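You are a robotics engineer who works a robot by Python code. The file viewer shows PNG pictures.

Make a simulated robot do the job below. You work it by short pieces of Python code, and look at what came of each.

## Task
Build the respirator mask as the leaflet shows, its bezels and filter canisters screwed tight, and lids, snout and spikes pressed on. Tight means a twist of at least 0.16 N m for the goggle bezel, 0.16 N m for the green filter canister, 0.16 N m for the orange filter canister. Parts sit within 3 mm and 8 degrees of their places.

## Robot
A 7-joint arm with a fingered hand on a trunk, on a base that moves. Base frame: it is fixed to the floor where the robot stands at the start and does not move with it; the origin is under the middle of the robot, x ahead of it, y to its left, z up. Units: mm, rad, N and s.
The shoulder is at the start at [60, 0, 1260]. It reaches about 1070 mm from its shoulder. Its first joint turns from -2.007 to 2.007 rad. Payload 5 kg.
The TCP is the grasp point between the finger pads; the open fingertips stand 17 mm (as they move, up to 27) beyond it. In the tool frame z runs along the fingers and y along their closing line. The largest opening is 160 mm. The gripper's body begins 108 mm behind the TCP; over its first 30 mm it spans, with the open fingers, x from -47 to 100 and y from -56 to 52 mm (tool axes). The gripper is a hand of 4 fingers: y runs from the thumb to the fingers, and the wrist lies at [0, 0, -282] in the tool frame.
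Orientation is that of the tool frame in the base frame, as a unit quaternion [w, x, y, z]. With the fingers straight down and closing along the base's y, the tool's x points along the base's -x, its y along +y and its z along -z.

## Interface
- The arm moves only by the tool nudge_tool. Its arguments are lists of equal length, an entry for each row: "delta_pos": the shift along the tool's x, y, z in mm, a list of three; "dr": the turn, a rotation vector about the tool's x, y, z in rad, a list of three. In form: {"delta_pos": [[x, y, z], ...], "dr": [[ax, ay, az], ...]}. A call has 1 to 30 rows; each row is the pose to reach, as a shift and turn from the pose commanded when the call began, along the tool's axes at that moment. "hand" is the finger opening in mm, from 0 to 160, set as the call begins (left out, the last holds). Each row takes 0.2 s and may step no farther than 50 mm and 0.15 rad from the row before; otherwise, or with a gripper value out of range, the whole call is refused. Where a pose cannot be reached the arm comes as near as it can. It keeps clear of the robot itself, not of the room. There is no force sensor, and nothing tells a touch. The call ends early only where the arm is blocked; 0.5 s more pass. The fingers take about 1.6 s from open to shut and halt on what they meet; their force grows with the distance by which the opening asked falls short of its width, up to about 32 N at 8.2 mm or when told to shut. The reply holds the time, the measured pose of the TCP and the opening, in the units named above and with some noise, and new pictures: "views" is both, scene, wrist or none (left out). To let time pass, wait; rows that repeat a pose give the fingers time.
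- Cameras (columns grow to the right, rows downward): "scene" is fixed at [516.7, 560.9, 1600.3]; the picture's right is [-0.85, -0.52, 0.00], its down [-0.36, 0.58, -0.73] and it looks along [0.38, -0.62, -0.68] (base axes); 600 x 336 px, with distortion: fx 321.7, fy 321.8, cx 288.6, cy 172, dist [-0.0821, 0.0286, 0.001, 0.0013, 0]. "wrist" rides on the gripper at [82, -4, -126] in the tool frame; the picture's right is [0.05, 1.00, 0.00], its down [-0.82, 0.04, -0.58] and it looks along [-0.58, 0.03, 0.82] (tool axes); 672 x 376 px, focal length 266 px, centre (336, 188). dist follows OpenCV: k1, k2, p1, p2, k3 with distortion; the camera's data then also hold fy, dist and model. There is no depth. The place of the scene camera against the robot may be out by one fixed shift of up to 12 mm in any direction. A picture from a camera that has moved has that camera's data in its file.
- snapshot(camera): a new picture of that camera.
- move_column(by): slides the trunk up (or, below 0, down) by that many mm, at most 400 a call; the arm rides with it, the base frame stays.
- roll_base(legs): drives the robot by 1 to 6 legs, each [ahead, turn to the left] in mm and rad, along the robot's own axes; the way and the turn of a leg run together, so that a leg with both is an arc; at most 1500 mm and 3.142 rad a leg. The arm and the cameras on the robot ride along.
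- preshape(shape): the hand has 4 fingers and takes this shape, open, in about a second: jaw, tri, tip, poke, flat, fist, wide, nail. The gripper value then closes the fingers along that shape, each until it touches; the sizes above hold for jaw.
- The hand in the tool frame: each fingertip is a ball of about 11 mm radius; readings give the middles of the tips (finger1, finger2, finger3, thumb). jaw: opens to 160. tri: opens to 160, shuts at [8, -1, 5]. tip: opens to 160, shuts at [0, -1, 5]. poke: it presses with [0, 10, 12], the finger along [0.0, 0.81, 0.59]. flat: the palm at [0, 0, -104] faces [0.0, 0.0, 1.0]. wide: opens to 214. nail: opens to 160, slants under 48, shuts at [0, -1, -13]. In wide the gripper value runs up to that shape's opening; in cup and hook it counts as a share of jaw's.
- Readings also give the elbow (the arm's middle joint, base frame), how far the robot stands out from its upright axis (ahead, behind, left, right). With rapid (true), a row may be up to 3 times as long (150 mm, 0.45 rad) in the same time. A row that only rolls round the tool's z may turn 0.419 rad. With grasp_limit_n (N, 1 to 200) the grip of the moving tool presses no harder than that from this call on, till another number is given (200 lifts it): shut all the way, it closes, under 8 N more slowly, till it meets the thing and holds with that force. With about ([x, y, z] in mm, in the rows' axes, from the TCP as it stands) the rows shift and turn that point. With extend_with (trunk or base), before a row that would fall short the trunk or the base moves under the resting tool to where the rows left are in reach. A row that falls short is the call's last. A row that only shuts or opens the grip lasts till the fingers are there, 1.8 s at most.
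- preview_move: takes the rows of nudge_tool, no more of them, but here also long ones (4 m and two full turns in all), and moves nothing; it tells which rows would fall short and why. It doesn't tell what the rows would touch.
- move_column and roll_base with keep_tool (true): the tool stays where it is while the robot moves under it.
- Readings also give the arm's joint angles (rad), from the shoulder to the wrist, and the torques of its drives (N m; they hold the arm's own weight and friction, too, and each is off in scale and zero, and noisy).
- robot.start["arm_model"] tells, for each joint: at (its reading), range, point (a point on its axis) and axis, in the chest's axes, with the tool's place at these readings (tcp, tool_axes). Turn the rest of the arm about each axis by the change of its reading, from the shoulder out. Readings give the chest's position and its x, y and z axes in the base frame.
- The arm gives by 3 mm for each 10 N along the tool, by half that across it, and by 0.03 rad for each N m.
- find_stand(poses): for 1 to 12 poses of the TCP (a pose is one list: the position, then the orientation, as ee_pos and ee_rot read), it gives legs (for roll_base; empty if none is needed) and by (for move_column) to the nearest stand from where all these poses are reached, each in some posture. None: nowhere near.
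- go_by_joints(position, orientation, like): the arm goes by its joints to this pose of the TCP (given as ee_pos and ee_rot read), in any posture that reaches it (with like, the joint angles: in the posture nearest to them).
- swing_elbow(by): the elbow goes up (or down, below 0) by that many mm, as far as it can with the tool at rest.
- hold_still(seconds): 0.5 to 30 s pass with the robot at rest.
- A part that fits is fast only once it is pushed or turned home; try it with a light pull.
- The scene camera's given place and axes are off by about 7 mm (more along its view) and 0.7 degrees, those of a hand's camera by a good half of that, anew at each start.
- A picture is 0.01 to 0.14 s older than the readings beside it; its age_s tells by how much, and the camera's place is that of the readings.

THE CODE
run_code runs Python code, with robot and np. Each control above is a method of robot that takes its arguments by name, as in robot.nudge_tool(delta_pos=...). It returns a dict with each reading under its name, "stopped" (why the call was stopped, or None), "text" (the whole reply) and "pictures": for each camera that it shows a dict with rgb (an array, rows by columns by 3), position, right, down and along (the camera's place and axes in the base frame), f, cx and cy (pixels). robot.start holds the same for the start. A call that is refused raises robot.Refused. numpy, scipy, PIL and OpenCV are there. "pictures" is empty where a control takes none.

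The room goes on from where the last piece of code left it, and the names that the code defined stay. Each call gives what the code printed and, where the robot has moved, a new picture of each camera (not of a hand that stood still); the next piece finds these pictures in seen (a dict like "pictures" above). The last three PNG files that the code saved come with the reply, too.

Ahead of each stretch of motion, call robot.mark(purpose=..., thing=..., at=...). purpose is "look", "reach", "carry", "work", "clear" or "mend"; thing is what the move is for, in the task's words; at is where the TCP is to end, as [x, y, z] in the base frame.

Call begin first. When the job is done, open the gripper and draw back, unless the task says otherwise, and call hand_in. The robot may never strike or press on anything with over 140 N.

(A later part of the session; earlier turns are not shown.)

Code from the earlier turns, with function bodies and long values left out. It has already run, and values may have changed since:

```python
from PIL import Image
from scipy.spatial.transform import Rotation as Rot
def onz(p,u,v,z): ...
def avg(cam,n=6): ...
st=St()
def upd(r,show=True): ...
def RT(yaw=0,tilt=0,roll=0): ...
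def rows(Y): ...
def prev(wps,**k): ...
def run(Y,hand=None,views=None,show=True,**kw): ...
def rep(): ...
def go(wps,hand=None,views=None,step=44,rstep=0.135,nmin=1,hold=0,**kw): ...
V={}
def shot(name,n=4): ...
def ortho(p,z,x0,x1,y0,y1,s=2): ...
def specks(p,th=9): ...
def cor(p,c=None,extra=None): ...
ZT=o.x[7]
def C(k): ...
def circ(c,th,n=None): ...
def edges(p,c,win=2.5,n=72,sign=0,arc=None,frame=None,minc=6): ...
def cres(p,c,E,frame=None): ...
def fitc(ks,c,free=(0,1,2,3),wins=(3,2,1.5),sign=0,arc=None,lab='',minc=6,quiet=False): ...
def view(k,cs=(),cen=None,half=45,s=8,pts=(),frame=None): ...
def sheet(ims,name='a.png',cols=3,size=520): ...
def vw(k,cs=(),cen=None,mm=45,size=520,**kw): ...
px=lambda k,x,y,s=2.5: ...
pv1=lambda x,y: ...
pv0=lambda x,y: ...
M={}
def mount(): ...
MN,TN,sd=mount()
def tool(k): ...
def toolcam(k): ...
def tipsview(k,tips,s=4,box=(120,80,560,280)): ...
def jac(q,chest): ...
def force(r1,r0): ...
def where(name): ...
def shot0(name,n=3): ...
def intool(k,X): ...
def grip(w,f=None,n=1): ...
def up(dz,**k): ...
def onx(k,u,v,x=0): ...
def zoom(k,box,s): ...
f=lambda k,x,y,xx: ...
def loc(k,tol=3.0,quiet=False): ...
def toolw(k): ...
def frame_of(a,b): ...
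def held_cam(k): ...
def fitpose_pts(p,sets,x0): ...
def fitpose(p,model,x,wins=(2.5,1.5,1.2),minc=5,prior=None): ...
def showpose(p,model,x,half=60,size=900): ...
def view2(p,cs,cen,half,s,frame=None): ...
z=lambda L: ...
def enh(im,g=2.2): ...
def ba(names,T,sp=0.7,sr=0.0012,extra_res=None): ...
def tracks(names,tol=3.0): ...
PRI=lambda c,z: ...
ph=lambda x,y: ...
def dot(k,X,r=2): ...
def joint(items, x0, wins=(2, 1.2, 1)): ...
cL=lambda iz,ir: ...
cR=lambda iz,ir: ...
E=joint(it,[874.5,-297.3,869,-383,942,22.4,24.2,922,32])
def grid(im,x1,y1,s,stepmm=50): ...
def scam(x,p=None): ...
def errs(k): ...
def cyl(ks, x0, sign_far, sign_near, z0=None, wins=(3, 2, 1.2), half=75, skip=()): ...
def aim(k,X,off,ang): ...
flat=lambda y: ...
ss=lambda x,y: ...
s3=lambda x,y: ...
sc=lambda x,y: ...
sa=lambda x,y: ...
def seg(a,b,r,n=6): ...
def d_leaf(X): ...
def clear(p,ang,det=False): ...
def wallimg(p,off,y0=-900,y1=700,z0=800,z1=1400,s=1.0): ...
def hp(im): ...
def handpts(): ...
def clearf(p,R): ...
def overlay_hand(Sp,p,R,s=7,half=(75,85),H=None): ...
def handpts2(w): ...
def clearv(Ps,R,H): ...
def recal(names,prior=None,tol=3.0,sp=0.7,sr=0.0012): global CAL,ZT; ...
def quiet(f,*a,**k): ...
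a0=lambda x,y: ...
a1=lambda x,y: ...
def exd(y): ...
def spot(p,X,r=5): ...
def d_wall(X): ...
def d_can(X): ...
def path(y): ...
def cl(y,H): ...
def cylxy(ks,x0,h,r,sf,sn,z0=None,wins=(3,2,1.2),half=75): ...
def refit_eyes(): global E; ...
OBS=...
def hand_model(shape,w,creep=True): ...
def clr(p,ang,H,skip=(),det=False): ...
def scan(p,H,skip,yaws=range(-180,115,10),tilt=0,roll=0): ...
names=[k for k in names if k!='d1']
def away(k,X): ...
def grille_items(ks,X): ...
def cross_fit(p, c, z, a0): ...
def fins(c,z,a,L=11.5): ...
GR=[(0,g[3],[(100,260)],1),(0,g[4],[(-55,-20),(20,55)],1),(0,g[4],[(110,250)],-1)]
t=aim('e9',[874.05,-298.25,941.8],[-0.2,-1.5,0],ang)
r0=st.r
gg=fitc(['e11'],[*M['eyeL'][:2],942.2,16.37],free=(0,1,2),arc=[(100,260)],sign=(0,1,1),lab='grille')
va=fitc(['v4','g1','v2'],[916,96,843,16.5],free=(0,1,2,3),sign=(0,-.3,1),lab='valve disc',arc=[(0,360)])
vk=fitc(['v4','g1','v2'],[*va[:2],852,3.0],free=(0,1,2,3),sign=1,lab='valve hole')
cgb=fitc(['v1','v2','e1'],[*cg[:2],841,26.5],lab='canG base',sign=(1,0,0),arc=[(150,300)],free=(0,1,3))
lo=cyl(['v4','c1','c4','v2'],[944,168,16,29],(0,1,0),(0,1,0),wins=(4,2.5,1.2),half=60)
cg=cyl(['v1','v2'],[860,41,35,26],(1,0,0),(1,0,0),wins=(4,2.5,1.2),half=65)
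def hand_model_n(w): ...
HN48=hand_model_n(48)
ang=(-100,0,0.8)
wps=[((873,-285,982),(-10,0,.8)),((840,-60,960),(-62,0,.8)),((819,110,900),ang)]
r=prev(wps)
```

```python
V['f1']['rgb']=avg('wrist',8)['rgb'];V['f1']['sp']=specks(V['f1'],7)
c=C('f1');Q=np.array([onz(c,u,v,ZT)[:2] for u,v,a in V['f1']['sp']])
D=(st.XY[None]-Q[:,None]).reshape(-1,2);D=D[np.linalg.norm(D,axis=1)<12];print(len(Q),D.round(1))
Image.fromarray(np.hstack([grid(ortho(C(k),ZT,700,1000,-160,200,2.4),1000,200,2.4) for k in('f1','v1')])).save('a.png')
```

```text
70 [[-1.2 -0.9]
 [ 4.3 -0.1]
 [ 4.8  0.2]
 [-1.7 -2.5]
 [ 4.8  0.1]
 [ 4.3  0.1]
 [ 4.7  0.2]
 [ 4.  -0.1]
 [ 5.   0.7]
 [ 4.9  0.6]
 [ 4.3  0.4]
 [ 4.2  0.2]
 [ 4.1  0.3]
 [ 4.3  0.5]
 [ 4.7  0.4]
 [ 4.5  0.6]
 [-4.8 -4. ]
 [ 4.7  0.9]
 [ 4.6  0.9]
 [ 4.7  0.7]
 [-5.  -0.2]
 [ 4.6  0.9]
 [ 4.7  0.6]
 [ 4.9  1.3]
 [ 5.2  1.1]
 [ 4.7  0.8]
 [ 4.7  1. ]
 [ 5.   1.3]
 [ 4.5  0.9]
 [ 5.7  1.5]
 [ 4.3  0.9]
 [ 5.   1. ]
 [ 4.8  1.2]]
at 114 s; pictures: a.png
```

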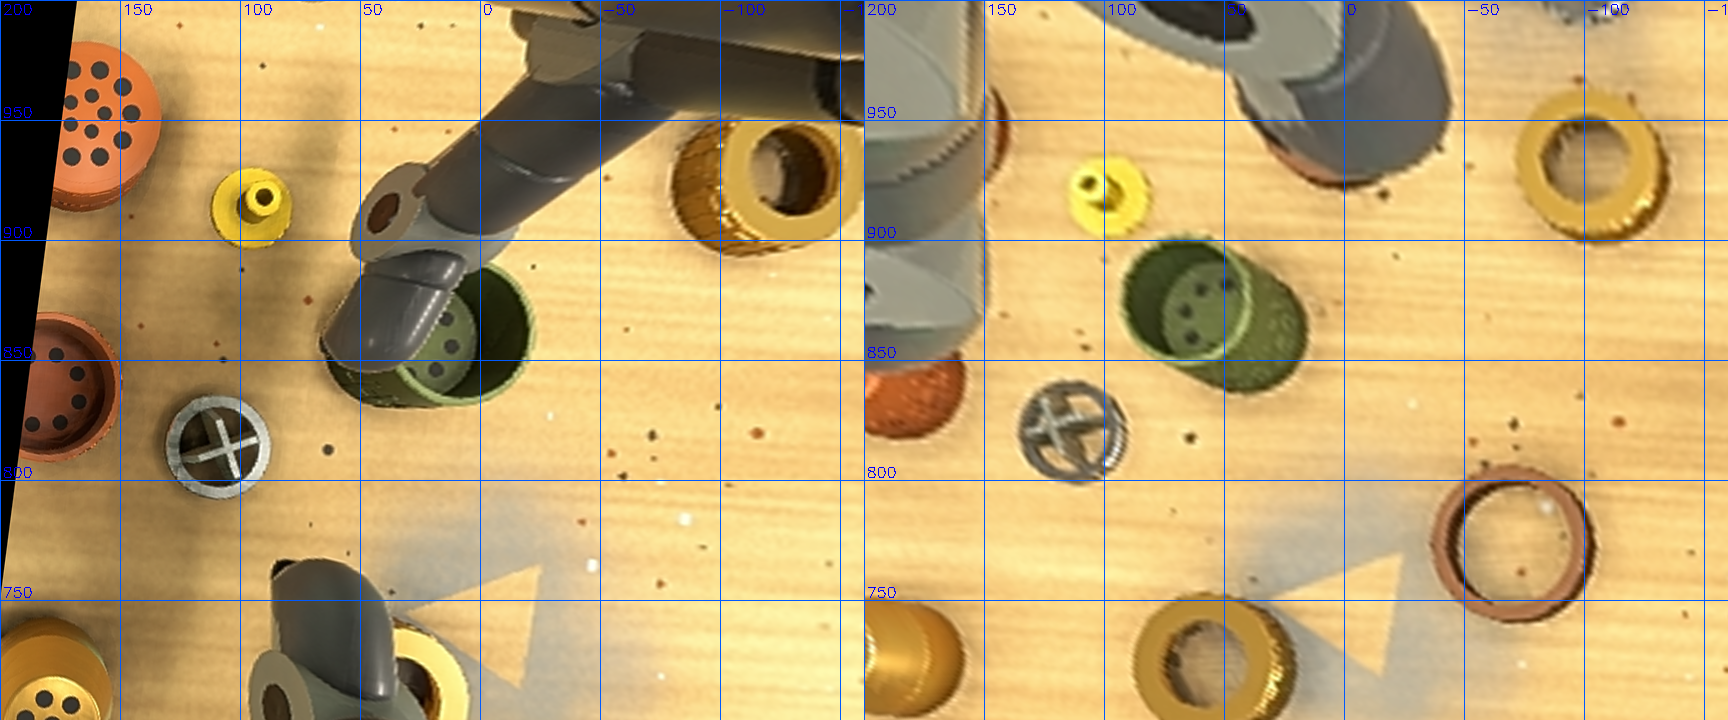

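```python
MN_,TN_,sd=mount();print(TN_,sd,np.degrees(Rot.from_matrix(MN_@MN.T).as_rotvec()),len(V))
ks=[k for k in V if 'ee' in V[k]]
pre=[k for k in ks if V[k]['q'] is not None and list(V).index(k)<=list(V).index('d0')];post=[k for k in ks if k not in pre]
for grp in(pre,post):
    print(np.median([V[k]['ee']-V[k]['cp'] for k in grp],0),np.median([tool(k)[0]-V[k]['cp'] for k in grp],0),np.std([tool(k)[0]-V[k]['ee'] for k in grp],0),np.mean([tool(k)[0]-V[k]['ee'] for k in grp],0))
for k in ('a1','a3','d7','e1','e9','f1','d2','d3'): print(k,V[k]['ee']-V[k]['cp'],tool(k)[0]-V[k]['cp'],errs(k)[0])
```

```text
[  81.53   -3.24 -124.98] [0.97 0.88 1.  ] [-0.03 -0.05  0.  ] 59
[-1.2 -1.4  0. ] [-0.64 -0.73 -0.64] [0.8  0.83 0.87] [ 0.77  0.6  -0.56]
[-0.8  -1.57 -0.2 ] [-0.12 -1.45  0.02] [1.15 0.68 1.13] [ 0.64  0.3  -0.2 ]
a1 [-0.9  0.4  0. ] [ 0.8   0.5  -0.38] [ 0.27  0.44 -0.52]
a3 [-1.08 -1.26 -0.08] [-0.35  0.36 -0.75] [-0.35  0.36 -0.75]
d7 [-2.2 -2.4  1.4] [ 0.02 -1.21 -0.43] [-0.84 -1.25 -0.58]
e1 [-1.3 -2.8 -0.3] [ 0.17 -1.91 -0.32] [-0.41 -1.99 -0.75]
e9 [-0.7 -1.5  0.5] [-1.31 -0.74 -0.98] [-0.5  -0.57 -0.52]
f1 [-1.4 -0.7 -1.1] [-3.27 -0.38 -0.17] [-3.27 -0.38 -0.17]
d2 [ 1.41 -3.08 -0.2 ] [ 1.16 -1.71 -1.69] [ 2.34 -2.36 -1.47]
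d3 [-0.8  -2.63 -0.31] [-0.57 -2.56 -1.14] [-0.57 -2.56 -1.14]
at 114 s; pictures: none, as the robot has not moved
```

```python
TN=np.array([81.55,-3.25,-125.0]);MN=MN_
OFFS={'pre':np.array([-1.2,-1.3,-0.1]),'post':np.array([-0.9,-1.6,0.1])}
def fuse(p,off,usecmd=True):
    if 'pos0' not in p: p['pos0']=p['position'].copy()
    p['position']=p['pos0'].copy();tp,tR=tool(p)
    if 'ee' not in p: return
    est=[tp,p['ee']]+([p['cp']+off] if usecmd and np.linalg.norm(p['cp']+off-(tp+p['ee'])/2)<3.5 else [])
    w=np.array([1,1,0.8][:len(est)]);d=(w@np.array(est))/w.sum()-tp
    p['position']=p['pos0']+d
    if 'ex' in p: p['ex']=p['ex']-np.r_[0,0,0,d]
V['v0']['ee']=np.array([388.4,-338.5,1208.2])
for k in V: fuse(V[k],OFFS['pre' if (k in pre or k=='v0') else 'post'],k not in('g5','g8','g9','c3','d5','e3','e6','e7','v0'))
def shot0(name,n=3,contact=False):
    p=avg('wrist',n);del p['all'];p['ee']=st.p.copy();p['R']=st.R.copy();p['cp']=st.cp.copy();p['cR']=st.cR.copy();p['q']=st.q.copy();p['tips']=np.array(st.r['fingertips']);V[name]=p
    fuse(p,OFFS['post'],not contact)
    return p
V['f1']['ex']=np.r_[0,0,0,4.5-(V['f1']['position']-V['f1']['pos0'])[0],0.6,0]
names=['f1','e9']+names
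PRI=lambda c,z:np.array([(c[3]-2.0)/1.5,(z-840.8)/1.0])
recal(names,PRI,sp=0.45)
for k in names: print(k,errs(k)[0],V[k]['ex'][3:],end=' | ')
```

```text
rot deg [-0.41 -0.05 -0.16] shift [ 2.72 -1.49 -2.4 ] f -0.0008 z 840.62 sd [0.03 0.03 0.03 0.34 0.52 0.71 0.1  0.78] med res 0.23 tracks 93
{'f1': 34, 'e9': 33, 'e1': 12, 'd9': 23, 'd7': 29, 'd0': 10, 'c7': 23, 'c5': 28, 'c1': 16, 'b1': 21, 'a1': 27, 'h4': 20, 'h2': 9, 'h1': 19, 'n64': 16, 'n18': 10, 'g7': 16, 'g5': 10, 'g4': 18, 'g2': 9, 'g1': 12, 'v4': 20, 'v3': 23, 'v2': 38, 'v1': 36, 'v0': 8}
f1 [-1.85 -0.63 -0.42] [ 0.29 -0.05 -0.16] | e9 [-1.17 -1.24 -0.09] [ 0.    0.19 -0.14] | e1 [-0.78 -1.93 -0.23] [ 0.06  0.38 -0.2 ] | d9 [-1.21 -1.6   0.09] [-0.28 -0.07 -0.04] | d7 [-1.52 -1.86 -0.1 ] [-0.06 -0.22 -0.48] | d0 [ 0.06 -2.23  0.2 ] [-0.45  0.16  0.03] | c7 [-2.03 -1.56  0.69] [-0.03 -0.2   0.57] | c5 [-2.36 -0.7   0.72] [-0.27  0.53  0.48] | c1 [-1.16 -1.14 -0.19] [ 0.13  0.18 -0.11] | b1 [-1.38 -1.8  -0.42] [ 0.36  0.37 -0.21] | a1 [-0.66 -0.25 -0.14] [-0.07 -0.04 -0.16] | h4 [-2.28 -1.44 -0.45] [-0.31 -0.4  -0.03] | h2 [-1.45 -0.91 -0.09] [0.41 0.19 0.04] | h1 [-1.8  -1.02  0.21] [-0.42  0.15  0.24] | n64 [-0.6  -1.72 -0.56] [ 0.26 -0.51 -0.41] | n18 [-1.7  -1.71  0.23] [-0.43 -0.23  0.13] | g7 [-1.17 -1.9   0.14] [-0.08 -0.94 -0.07] | g5 [-1.45 -1.68  0.86] [0.17 0.34 0.76] | g4 [-1.24 -1.77  0.18] [ 0.12 -0.27  0.24] | g2 [-0.9  -0.8  -0.33] [-0.03  0.43  0.36] | g1 [-0.65 -1.39 -0.75] [-0.11 -0.26 -0.39] | v4 [-1.24 -1.46 -0.65] [ 0.4   0.73 -0.49] | v3 [-0.23 -1.62  0.05] [-0.04  0.01  0.29] | v2 [-1.41 -1.68 -0.77] [ 0.29 -0.48 -0.08] | v1 [-1.11 -0.41 -0.02] [ 0.01 -0.13  0.06] | v0 [0.56 0.09 0.13] [0.04 0.02 0.04] |
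at 114 s; pictures: none, as the robot has not moved
```

```python
E[:4]+=[-1.8,0.6,-1.8,0.6];refit_eyes()
PC=np.array([-0.3,-0.5,0])
ga=joint([('f1',lambda x:np.array([x[0],x[1],ZT+4.09,16.37]),[(away('f1',[817,111])+100,away('f1',[817,111])+260)],1),('f1',lambda x:np.array([x[0],x[1],ZT+4.09,20.75]),[(away('f1',[817,111])-60,away('f1',[817,111])+60)],0)],[817,111],wins=(4,2,1.2))
print(cross_fit(C('f1'),ga,852.3,18))
vk=fitc(['v4','g1','v2','f1'],[915.6,97,851.6,3.4],free=(0,1,2,3),sign=1,lab='valve hole')
lo=cyl(['v4','c1','f1','v2'],[943.5,167.8,16,28.8],(0,1,0),(0,1,0),wins=(3,2,1.2),half=60)
cg=cyl(['v1','v2','f1'],[859.5,41,30,25.5],(1,0,0),(1,0,0),wins=(3,2,1.2),half=60)
co=fitc(['f1'],[840,182,ZT+cg[2],25.5],free=(0,1,3),sign=(0,1,0),arc=[(200,340)],lab='canO rim',wins=(5,3,1.5))
sn=fitc(['f1','v1'],[724,181,841,24.5],free=(0,1,3),sign=(0,0,1),arc=[(-80,20)],lab='snout base',wins=(4,2,1.2))
OBS.update(canG=(cg[0],cg[1],26,ZT+cg[2]),canO=(co[0],co[1],26,ZT+cg[2]),valve=(vk[0],vk[1],17,842.5),valve_k=(vk[0],vk[1],7,851.6),lidO=(lo[0],lo[1],29,856.6))
for y_ in(-96,-97,-98,-99,-100,-101): print(y_,clr([*ga,838.5],(y_,0,0.8),HN48,('grilleA',),det=9))
sheet([vw('f1',[[*ga,ZT+4.09,16.37],[*ga,ZT+4.09,20.75]],mm=28),vw('f1',[co],mm=40),vw('f1',[sn],mm=45)])
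```

```text
[ 872.14 -297.64  866.52 -383.34  943.3    22.65   23.78  921.58   32.04] inl 0.79 [33, 38, 36, 14, 21, 22, 20, 18, 37, 36, 6, 16, 20, 22, 20, 33, 33, 33, 23]
(array([ 872.73, -297.55,  930.81]), [0.1, 0.1, 0.2, 0.3, 0.2, 0.6]) (array([ 866.18, -382.79,  932.79]), [0.1, 0.2, 0.3])
[ 872.44 -297.6   943.3    22.65] [ 866.35 -383.07  943.3    22.65]
[817.04 111.78] inl 0.98 [32, 24]
(np.float32(-521.4227), np.float64(852.55), np.float64(18.5))
valve hole [915.22  97.14 851.65   3.43] n [72, 72, 72, 72] inl 1.0 med 0.1
[943.12 168.04  15.91  28.84] inl 0.94 [11, 24, 22, 16, 17, 13, 22, 24]
[858.97  40.92  29.83  25.43] inl 0.83 [24, 24, 23, 24, 24, 20]
canO rim [840.   183.08 870.45  23.57] n [28] inl 1.0 med 0.09
snout base [723.04 181.84 841.    23.67] n [17, 17] inl 0.88 med 0.13
-96 {'f1-valve': 7.3, 'f1-lidO': -0.4, 'f3-valve': -1.2, 'f3-valve_k': 8.5}
-97 {'f1-valve': 5.6, 'f1-lidO': 1.7, 'f3-valve': 0.5}
-98 {'f1-valve': 3.8, 'f1-lidO': 3.8, 'f3-valve': 2.2}
-99 {'f1-valve': 2.1, 'f1-lidO': 6.0, 'f3-valve': 3.9}
-100 {'f1-valve': 0.4, 'f1-lidO': 8.1, 'f3-valve': 5.6}
-101 {'f1-valve': -1.3, 'f1-valve_k': 8.4, 'f3-valve': 7.3}
at 114 s; pictures: a.png
```

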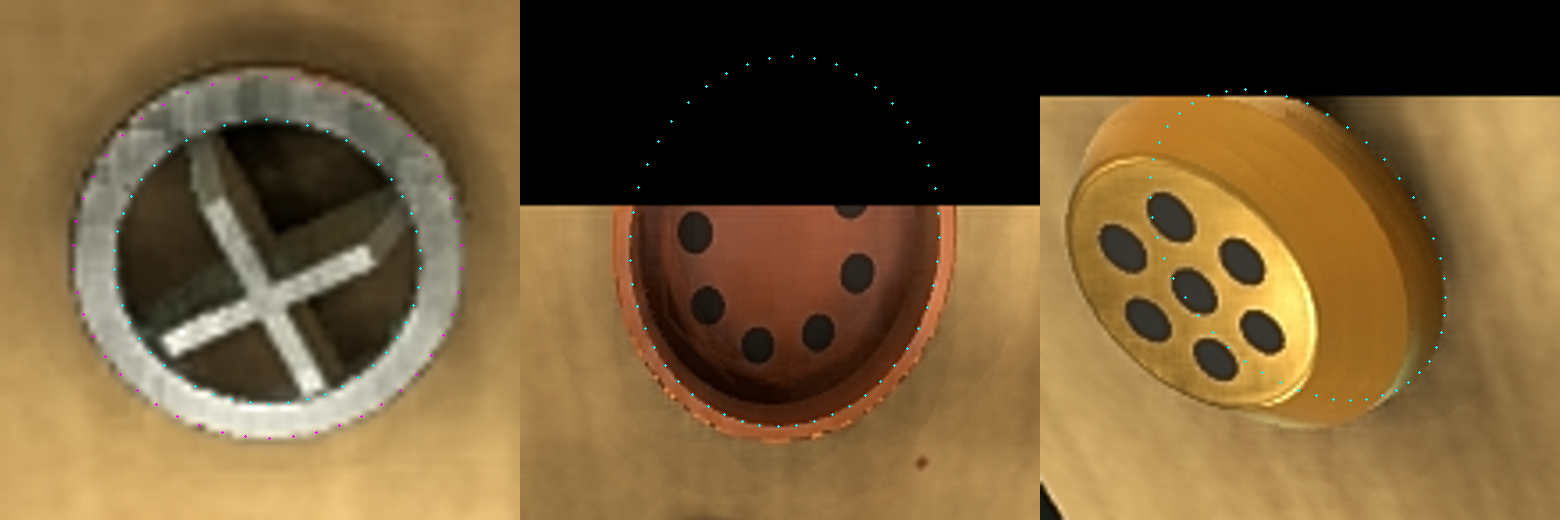

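```python
robot.mark(purpose='reach',thing='second goggle grille',at=[817,112,838])
ang=(-98.2,0,0.8);t=aim('f1',[*ga,837.6],PC,ang);print(t)
r0=st.r
go([((t[0],t[1],870),ang),((t[0],t[1],850),ang),(t,ang)],step=12)
p=where('f2');print(force(st.r,r0))
x=fitpose(held_cam('f2'),GR,[-0.3,-0.5,5.5,-0.014,0],prior=lambda y:(y[3:]-[-0.014,0])/0.001);loc('f2');print(errs('f2')[0])
if np.hypot(x[0]+0.3,x[1]+0.5)<2.5:
    grip(0,5,n=2)
    if st.w>29:
        robot.mark(purpose='carry',thing='second goggle grille',at=[866,-383,942])
        up(45,step=10)
    p=where('f3')
    x=fitpose(held_cam('f3'),GR,[-0.5,-0.5,4,-0.014,0],prior=lambda y:(y[3:]-[-0.014,0])/0.03)
    Image.fromarray(np.vstack([zoom(k,(220,120,440,240),6) for k in('f2','f3')])).save('a.png')
```

```text
[819.34 112.04 838.03]
t 116.2 cmd [819.34 112.04 838.03] [-98.2   0.    0.8] err [-0.14 -0.74  1.47] rerr [-0.03 -0.09 -0.31] w 48.6 q [-0.36  0.76 -0.    2.42  0.14 -0.05  0.39]
f2 tool [818.3  111.09 839.  ] err [-1.04 -0.95  0.97] rerr [ 0.05 -0.06 -0.25] w 48.6 tips [[-0.1, 34.3, -12.1], [0.6, -36.9, -14.0]] tau [-0.09, -19.74, -0.61, -1.07, -0.05, -0.15, 0.05]
(array([-0.87, -0.22,  3.42]), array([ 0.23, -0.88,  0.31,  1.88, -0.06, -0.02,  0.03]))
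pose [-0.28 -0.54  3.91] [-0.8 -0. ] n [40, 16, 33] inl 0.6 sd [0.17 0.06 0.25 0.02 0.02]
loc f2 15 [-0.04  0.01 -0.04] [-0.59  0.39  0.27] med 0.31
[-1.72 -0.64  1.29]
grip t 117.9 w 33.1 tips [[-0.2, 25.5, -12.4], [0.5, -31.1, -14.0]]
t 119.6 cmd [819.34 112.04 883.03] [-98.2   0.    0.8] err [ 0.16 -1.14 -0.03] rerr [ 0.07  0.15 -0.31] w 33.1 q [-0.37  0.61 -0.02  2.46  0.11  0.07  0.36]
f3 tool [818.88 111.12 883.54] err [-0.46 -0.92  0.51] rerr [ 0.12  0.17 -0.31] w 33.1 tips [[-0.2, 25.5, -12.4], [0.5, -31.1, -14.0]] tau [-0.88, -19.16, -1.11, -2.57, -0.15, 0.01, -0.05]
pose [-1.56 -0.81  6.73] [-2.35 -1.8 ] n [21, 17, 34] inl 0.73 sd [0.37 0.06 0.57 0.38 0.61]
at 120 s; pictures: scene, wrist, a.png
```

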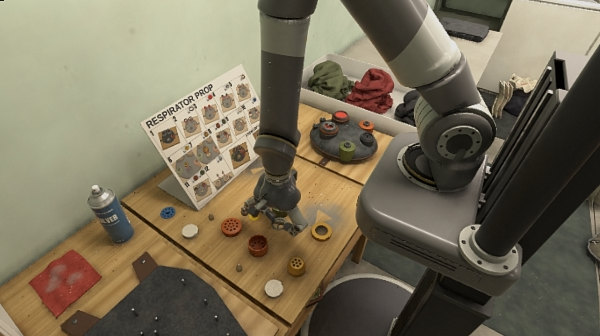

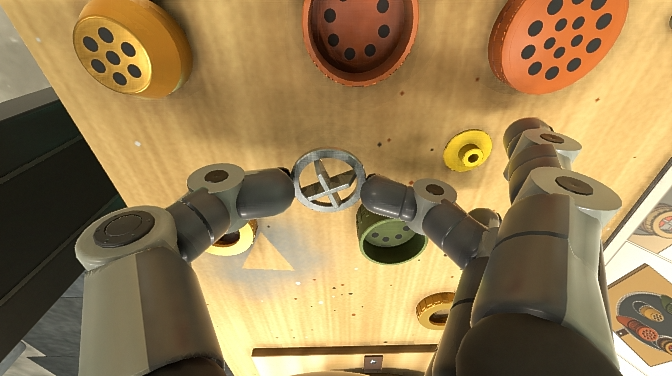

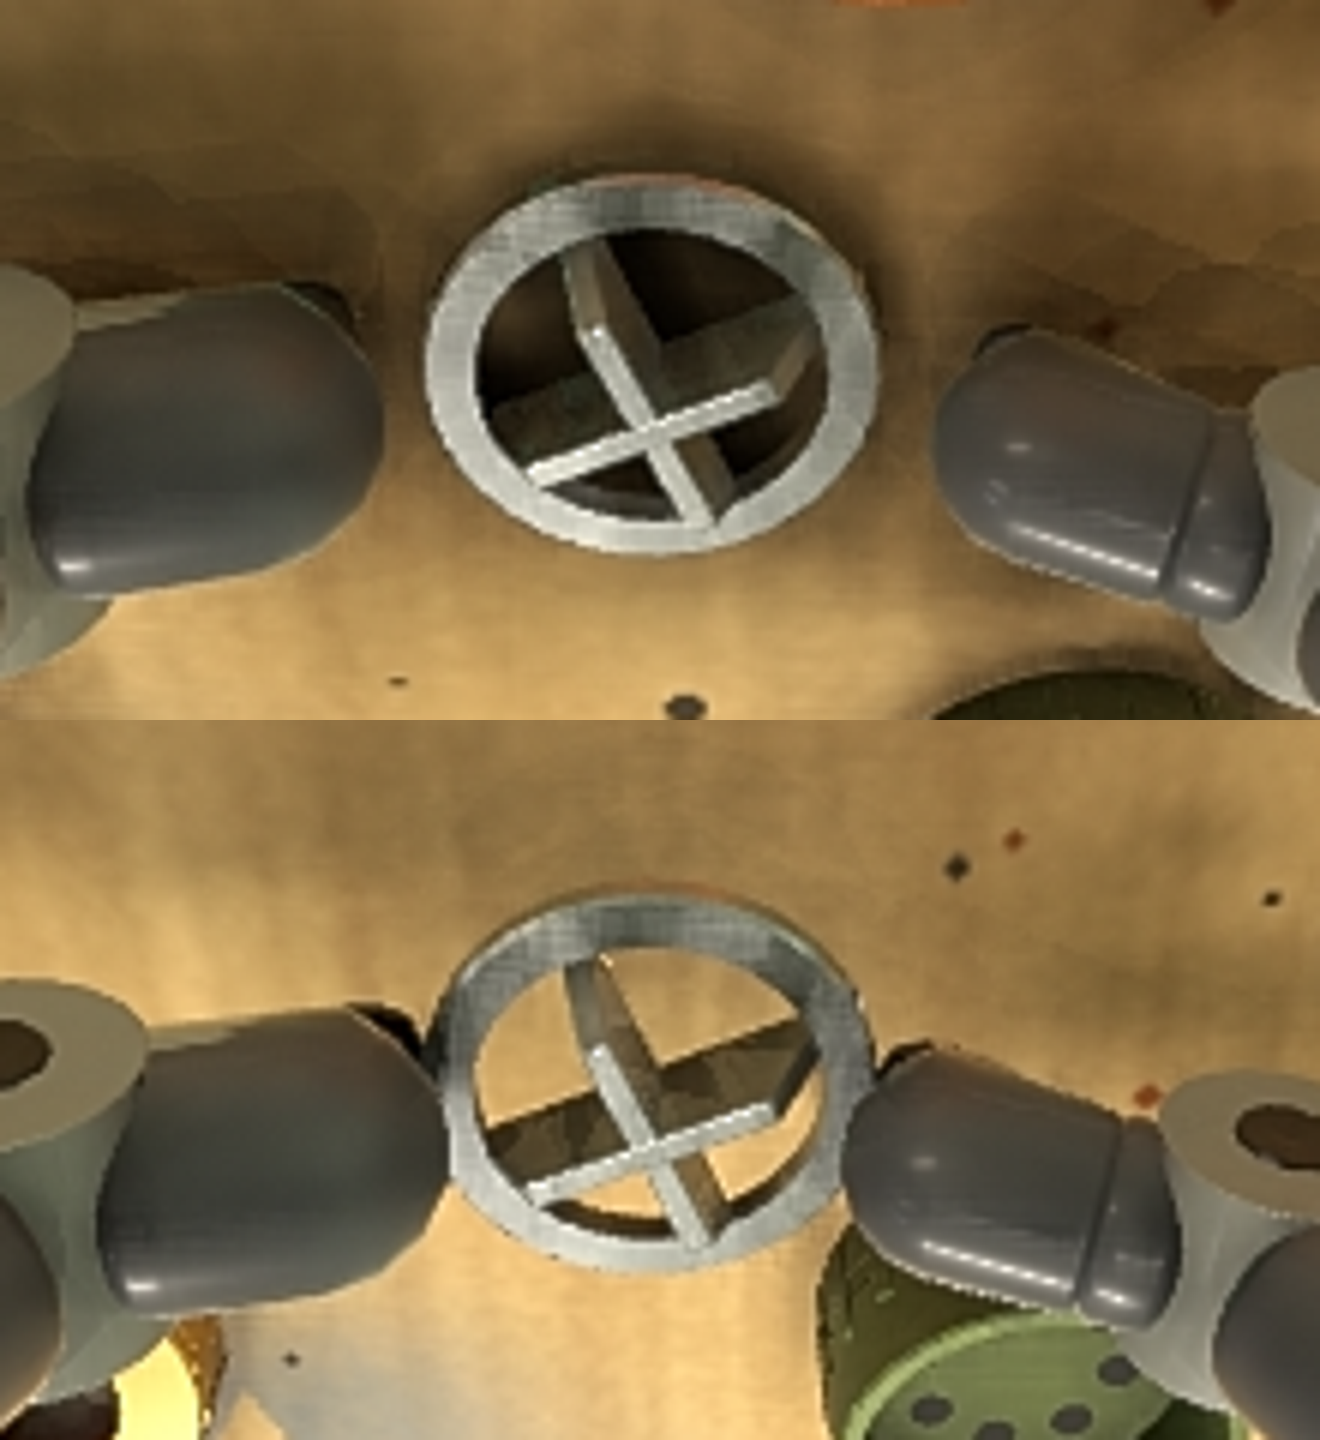

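```python
print(cross_fit(held_cam('f2'),[-0.3,-0.5],12.5,27))
ang=(-120.4,0,0.8)
go([((825,60,940),(-101,0,.8)),((850,-200,990),(-113,0,.8)),((862,-345,988),(-119,0,.8)),((868,-382.5,964),ang)],step=42)
p=where('f4');loc('f4');print(errs('f4')[0])
x=fitpose(held_cam('f4'),GR[:1],[-0.5,-0.8,4.5,-0.014,0],prior=lambda y:np.r_[(y[3:]-[-0.014,0])/0.005,(y[2]-4.6)/0.3])
print(cross_fit(held_cam('f4'),x,12.5,27))
a_=away('f4',M['eyeR'])
m2=fitc(['f4'],M['eyeR'],free=(0,1),arc=[(a_+120,a_+240)],sign=(0,1,1),lab='rim',wins=(3,2,1.2,1))
sheet([showpose(held_cam('f4'),GR,x,55,800),enh(vw('f4',[M['eyeR'],M['eyeL']],cen=(M['eyeR'][:3]+M['eyeL'][:3])/2,mm=80,size=800),1.5)],cols=2,size=800)
```

```text
(np.float32(-551.3792), np.float64(13.25), np.float64(27.0))
t 122.9 cmd [ 868.  -382.5  964. ] [-120.4    0.     0.8] err [-1.4 -1.1 -0.7] rerr [ 0.33  0.12 -0.11] w 33.1 q [ 0.72  0.64 -0.14  1.9  -0.02  0.69 -0.6 ]
f4 tool [ 866.6  -383.51  963.72] err [-1.4  -1.01 -0.28] rerr [ 0.25 -0.03 -0.4 ] w 33.1 tips [[-0.2, 25.5, -12.4], [0.5, -31.1, -14.0]] tau [-0.95, -25.43, -2.13, -8.29, 0.07, -0.08, 0.04]
loc f4 3 [0.02 0.03 0.  ] [-0.74  0.48 -0.33] med 0.06
[-2.21 -0.49 -0.62]
pose [ 0.05 -0.51  4.6 ] [-0.81 -0.  ] n [40] inl 1.0 sd [0.06 0.05 0.09 0.09 0.09]
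(np.float32(-529.48267), np.float64(12.5), np.float64(26.5))
rim [ 866.92 -382.44  943.3    22.65] n [21] inl 0.81 med 0.14
at 123 s; pictures: scene, wrist, a.png
```

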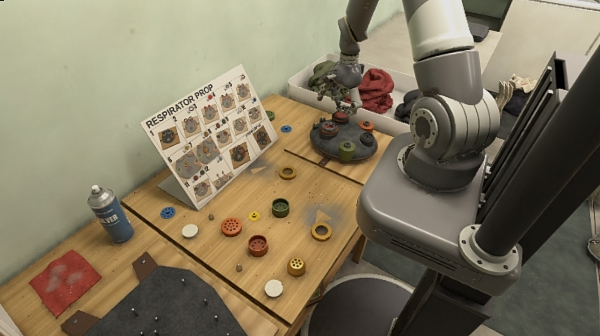

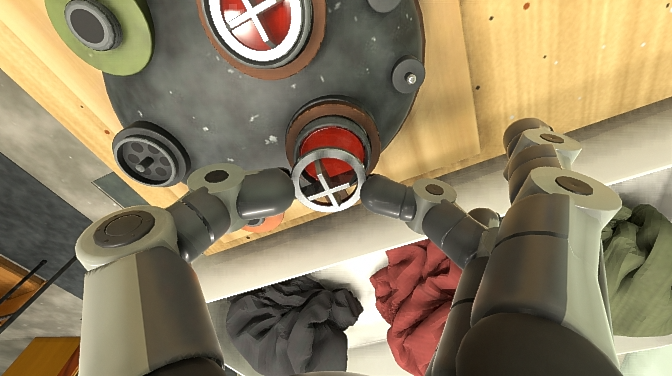

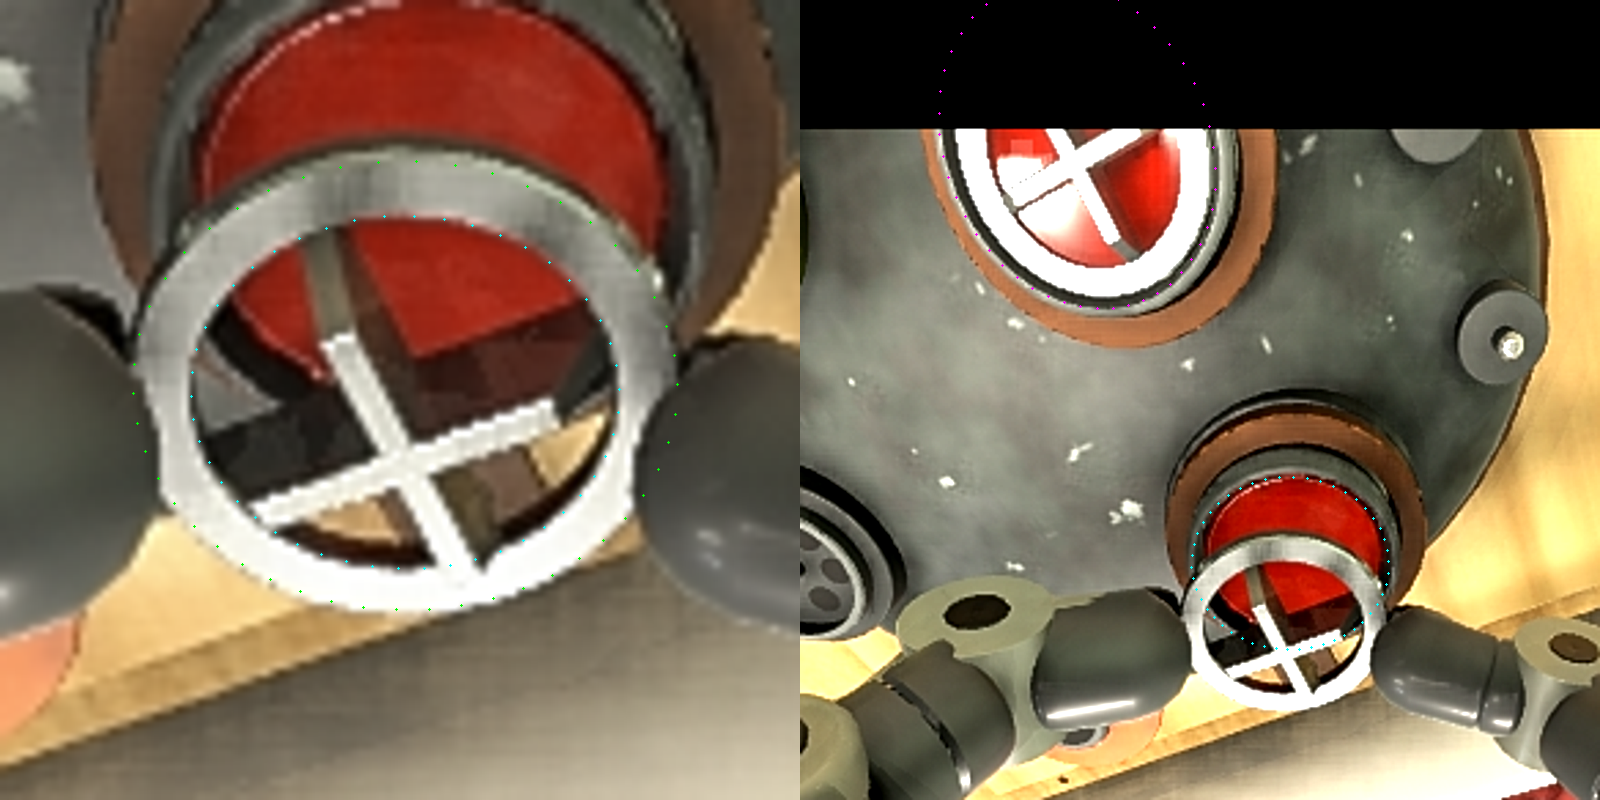

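```python
ang=(-120.2,0,0.5)
t=aim('f4',[866.7,-382.7,942.1],[0.0,-0.5,0],ang);print(t)
go([(t,ang)],step=8)
p=where('f5')
robot.mark(purpose='clear',thing='second goggle grille',at=[868,-375,990])
grip(48)
p=where('f6');loc('f6')
a_=away('f6',M['eyeR'])
gg=fitc(['f6'],[*M['eyeR'][:2],942,16.37],free=(0,1,2),arc=[(a_+100,a_+260)],sign=(0,1,1),lab='grille');print(cross_fit(C('f6'),gg,950,-3))
sheet([enh(vw(k,[M['eyeR'],gg],mm=45,size=800),1.1) for k in('f5','f6')],cols=2,size=800)
```

```text
[ 869.34 -382.47  942.72]
t 124.0 cmd [ 869.34 -382.47  942.72] [-120.2    0.     0.5] err [-2.64 -0.93 -0.62] rerr [ 0.01  0.16 -0.31] w 33.1 q [ 0.71  0.69 -0.13  1.89 -0.01  0.65 -0.59]
f5 tool [ 867.3  -383.2   942.91] err [-2.04 -0.73  0.18] rerr [-0.12  0.14 -0.19] w 33.1 tips [[-0.2, 25.5, -12.4], [0.5, -31.1, -14.0]] tau [-0.38, -25.76, -1.64, -8.09, 0.06, -0.13, 0.01]
grip t 125.3 w 48.7 tips [[0.3, 34.5, -10.6], [0.2, -37.5, -13.6]]
f6 tool [ 867.43 -383.14  943.09] err [-1.91 -0.67  0.36] rerr [-0.14  0.1  -0.2 ] w 48.7 tips [[0.3, 34.5, -10.6], [0.2, -37.5, -13.6]] tau [-0.5, -25.59, -1.92, -8.09, -0.07, -0.06, 0.0]
loc f6 3 [ 0.02  0.02 -0.01] [-0.44  0.29 -0.29] med 0.09
grille [ 866.56 -382.8   941.94   16.37] n [32] inl 1.0 med 0.06
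(np.float32(-656.64246), np.float64(950.0), np.float64(-4.5))
at 125 s; pictures: scene, wrist, a.png
```

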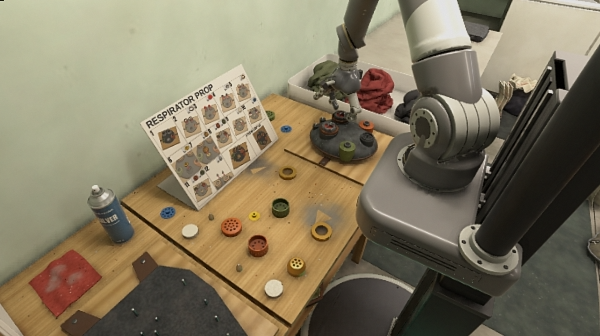

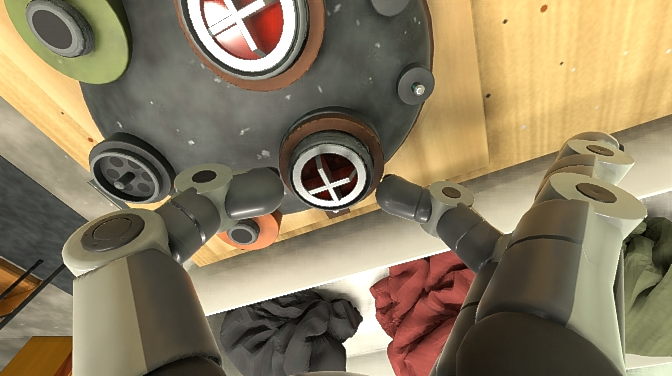

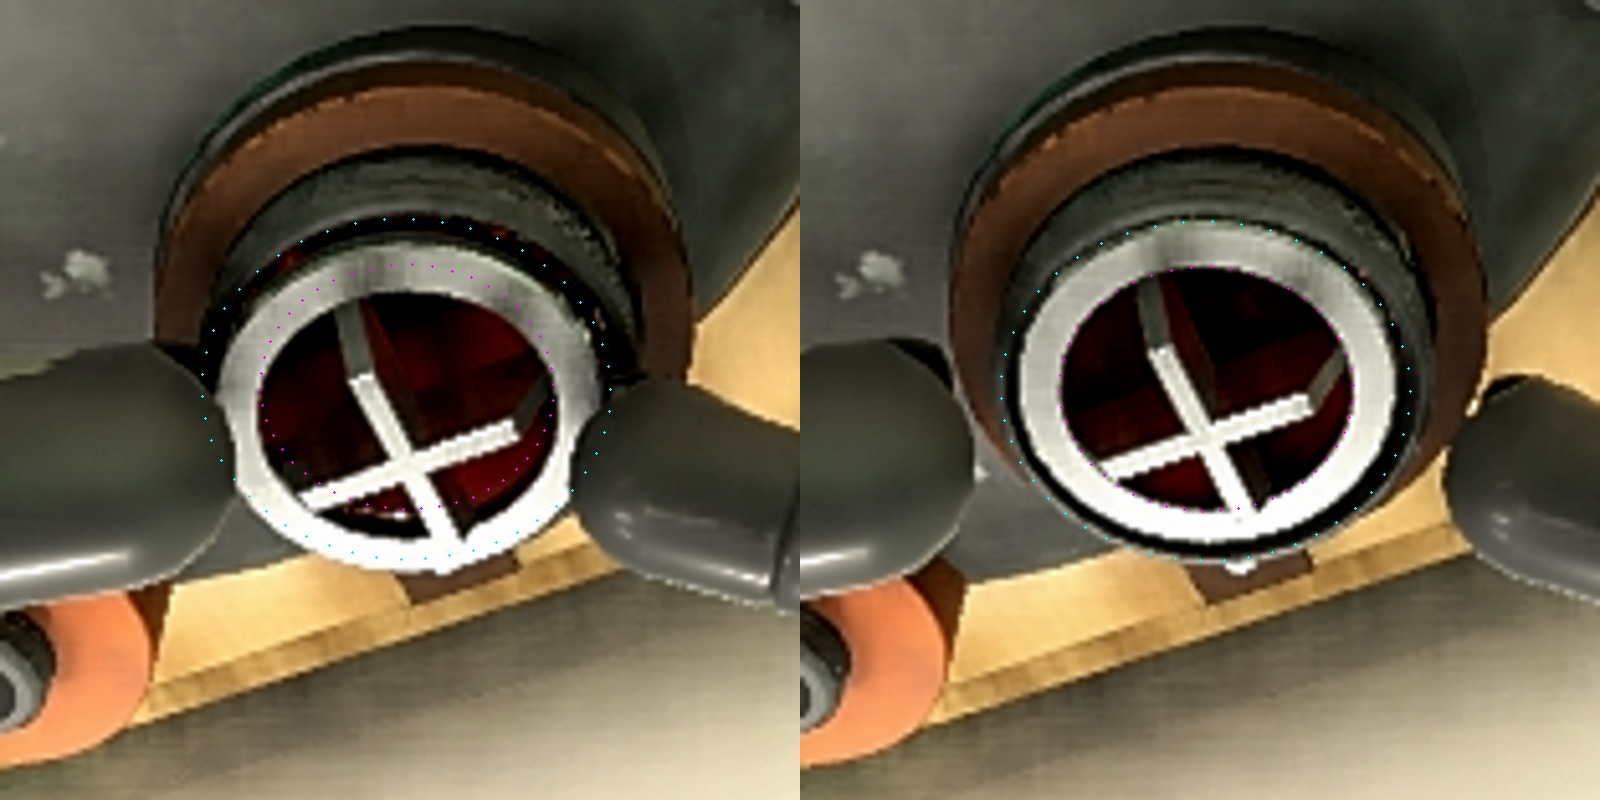

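```python
for k in('e4','f3','e11'): loc(k,quiet=True)
bi=fitc(['v4','g4','g7','v2','e9','d9'],[925,-106,853.5,18],sign=(1,1,-0.5),lab='bezel hole',wins=(4,2,1.2),arc=[(0,360)])
bo=fitc(['v4','g4','g7','n64'],[*bi[:3],29.5],free=(3,),sign=(0,0,1),arc=[(-120,20)],lab='outer top')
bb=fitc(['v4','g4','g7','n64','g1'],[*bi[:2],841,30],free=(2,3),sign=(1,1,1),arc=[(50,170)],lab='outer bottom')
bb2=fitc(['v4','g4','g7','n64','g1'],[*bi[:2],841,30],free=(3,),sign=(1,1,1),arc=[(50,170)],lab='outer bottom')
ba_=fitc(['v1','a1','a3'],[720,48.5,bi[2],bi[3]],free=(0,1),sign=(1,1,-0.5),lab='bezelA hole',wins=(4,2,1.2))
sheet([vw(k,[bi,bo,bb2],mm=42) for k in('v4','g1','d9','f1','n1')]+[vw('a1',[ba_,np.r_[ba_[:3],bo[3]]],mm=45)])
```

```text
bezel hole [ 924.28 -106.44  854.14   17.86] n [72, 72, 72, 72, 24, 68] inl 0.94 med 0.12
outer top [ 924.28 -106.44  854.14   28.71] n [28, 27, 26, 27] inl 0.83 med 0.26
outer bottom [ 924.28 -106.44  841.53   29.08] n [22, 15, 15, 14, 23] inl 0.94 med 0.16
outer bottom [ 924.28 -106.44  841.     28.87] n [22, 15, 15, 14, 23] inl 0.93 med 0.17
bezelA hole [719.46  48.61 854.14  17.86] n [67, 65, 38] inl 0.68 med 0.27
at 125 s; pictures: a.png
```

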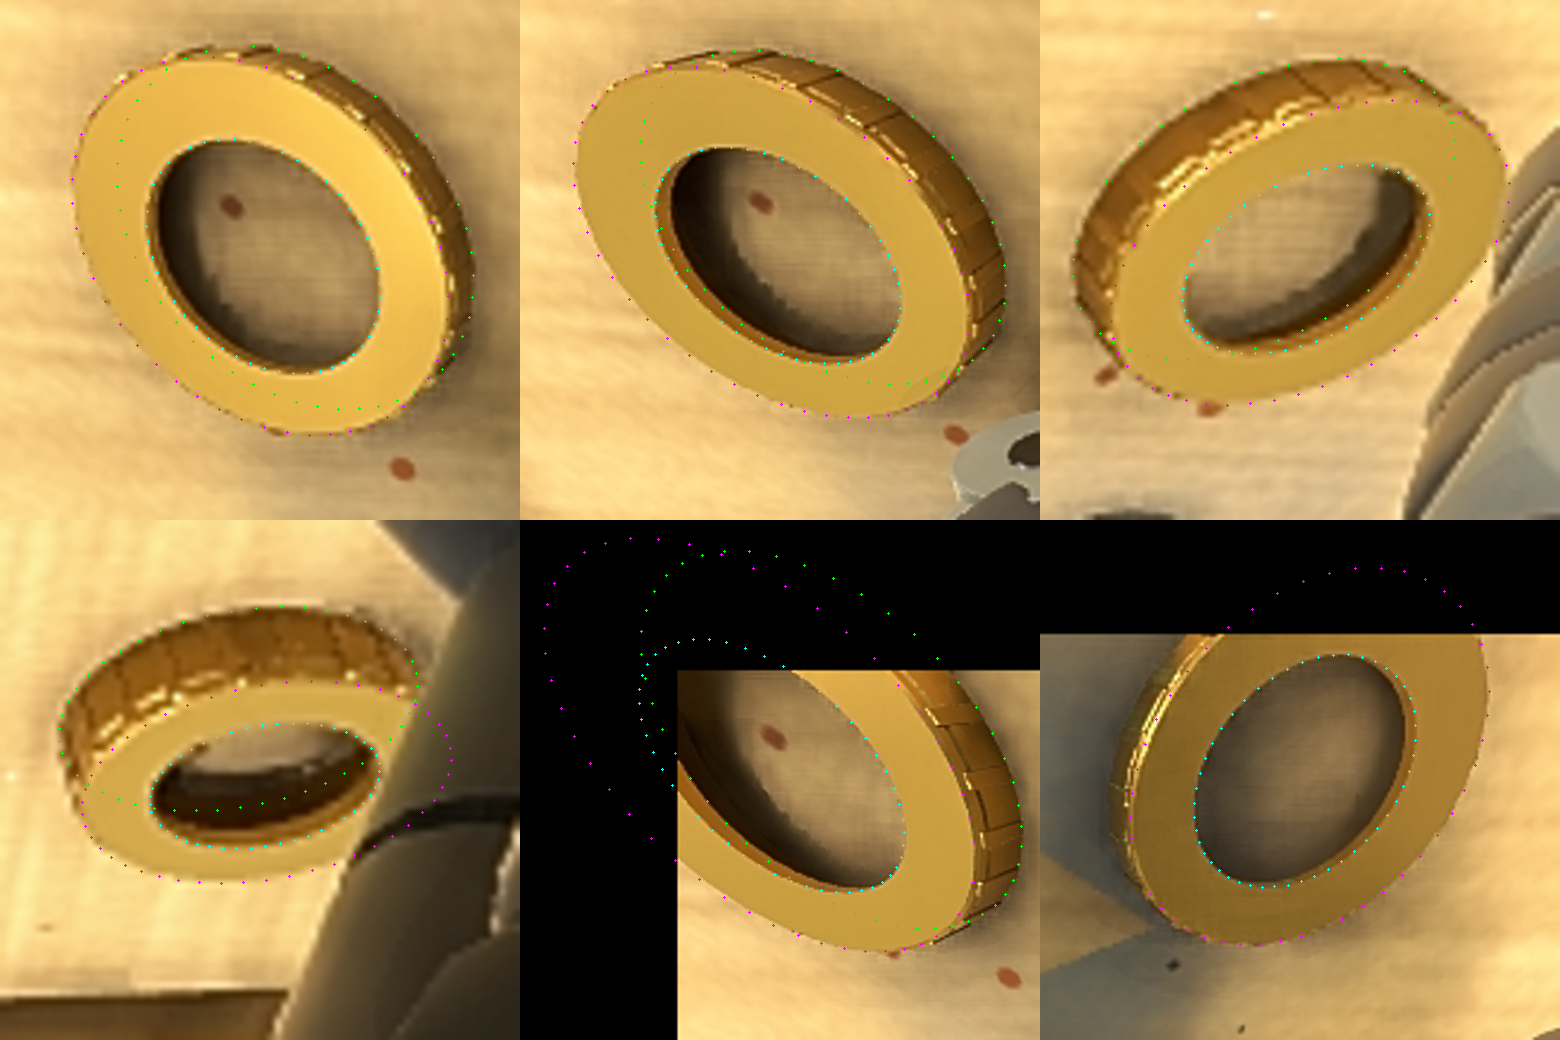

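```python
robot.mark(purpose='reach',thing='first goggle bezel',at=[924,-106,858])
go([((868,-378,975),(-118,0,0)),((885,-290,1005),(-85,0,0))],grasp_limit_n=200)
r=upd(robot.preshape(shape='jaw'),False)
ang=(45,0,0)
wps=[((912,-160,975),(-10,0,0)),((925.2,-105,895),ang)]
r=prev(wps+[((925,-105,858),ang),((885,-290,1000),(55,0,0)),((867,-383,965),(60,0,0))])
go(wps,hand=74)
p=where('i1');loc('i1');print(errs('i1')[0],st.r['fingertips'],[l for l in st.r['text'].split('\n') if 'allow' in l])
b=fitc(['i1'],bi,free=(0,1),sign=(1,1,-0.5),lab='bezel hole',wins=(4,2,1.2))
```

```text
t 127.2 cmd [ 885. -290. 1005.] [-85.   0.   0.] err [-1.4 -1.5  0.2] rerr [-0.01  0.32 -0.22] w 48.8 q [ 0.66  0.48 -0.    2.05 -0.19  0.72 -0.93]
every row is in reach
fingertips at the last pose, as now bent (base frame): [[772.0, -364.0, 960.0], [788.0, -339.0, 959.0], [802.0, -312.0, 959.0], [944.0, -430.0, 960.0]]
t 132.2 cmd [ 925.2 -105.   895. ] [45.  0.  0.] err [-0.3 -1.2  1. ] rerr [ 0.12  0.3  -0.08] w 74.6 q [ 0.58  0.71  0.37  2.17 -0.79  0.45 -2.12]
i1 tool [ 924.99 -106.79  895.88] err [-0.21 -1.79  0.88] rerr [0.03 0.27 0.04] w 74.6 tips [[0.3, 46.2, 5.9], [-0.6, -50.4, 3.9]] tau [-1.09, -21.59, 1.92, -4.77, -0.02, 0.02, 0.02]
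loc i1 26 [0.07 0.06 0.01] [ 0.07  0.74 -0.38] med 0.27
[-0.27 -0.89  0.51] [[30.3, 46.9, 5.7], [0.3, 46.2, 5.9], [-29.4, 47.0, 5.9], [-0.6, -50.4, 3.9]] ["joints allow a turn about the tool's z of: [6.283, -1.047]"]
bezel hole [ 924.25 -106.33  854.14   17.86] n [72] inl 0.96 med 0.07
at 132 s; pictures: scene, wrist
```

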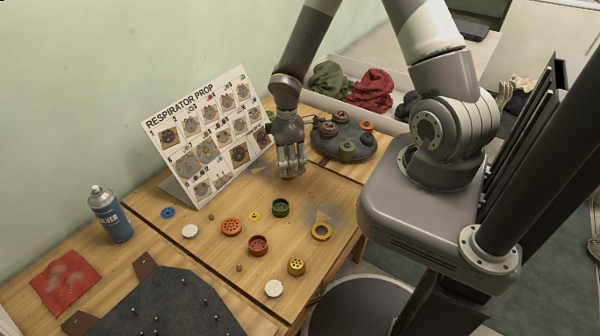

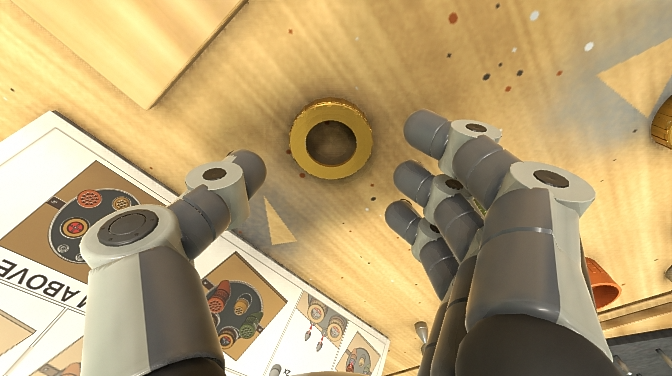

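```python
import inspect
print(st.cp, st.ang, st.w)
print(M.keys()); print(V.keys())
r=robot.snapshot(camera='wrist'); r2=robot.snapshot(camera='scene')
from PIL import Image
Image.fromarray(r['pictures']['wrist']['rgb']).resize((1344,752),Image.LANCZOS).save('w.png')
Image.fromarray(r2['pictures']['scene']['rgb']).resize((1200,672),Image.LANCZOS).save('s.png')
print(r['text'])
```

```text
[ 925.2 -105.   895. ] [45.  0.  0.] 74.6
dict_keys(['eyeL', 'eyeR'])
dict_keys(['v1', 'v2', 'v3', 'v0', 'v4', 'g1', 'g2', 'g3', 'g4', 'g5', 'g6', 'g7', 'g8', 'g9', 'g10', 'n64', 'n18', 'n1', 'n2', 'n3', 'h1', 'h2', 'h3', 'h4', 'a1', 'a2', 'a3', 'b1', 'b2', 'b3', 'c1', 'c2', 'c3', 'c4', 'c5', 'c6', 'c7', 'd0', 'd1', 'd2', 'd3', 'd4', 'd5', 'd6', 'd7', 'd8', 'd9', 'e1', 'e2', 'e3', 'e4', 'e5', 'e6', 'e7', 'e8', 'e9', 'e10', 'e11', 'f1', 'f2', 'f3', 'f4', 'f5', 'f6', 'i1'])
taken
at 132 s; pictures: w.png, s.png
```

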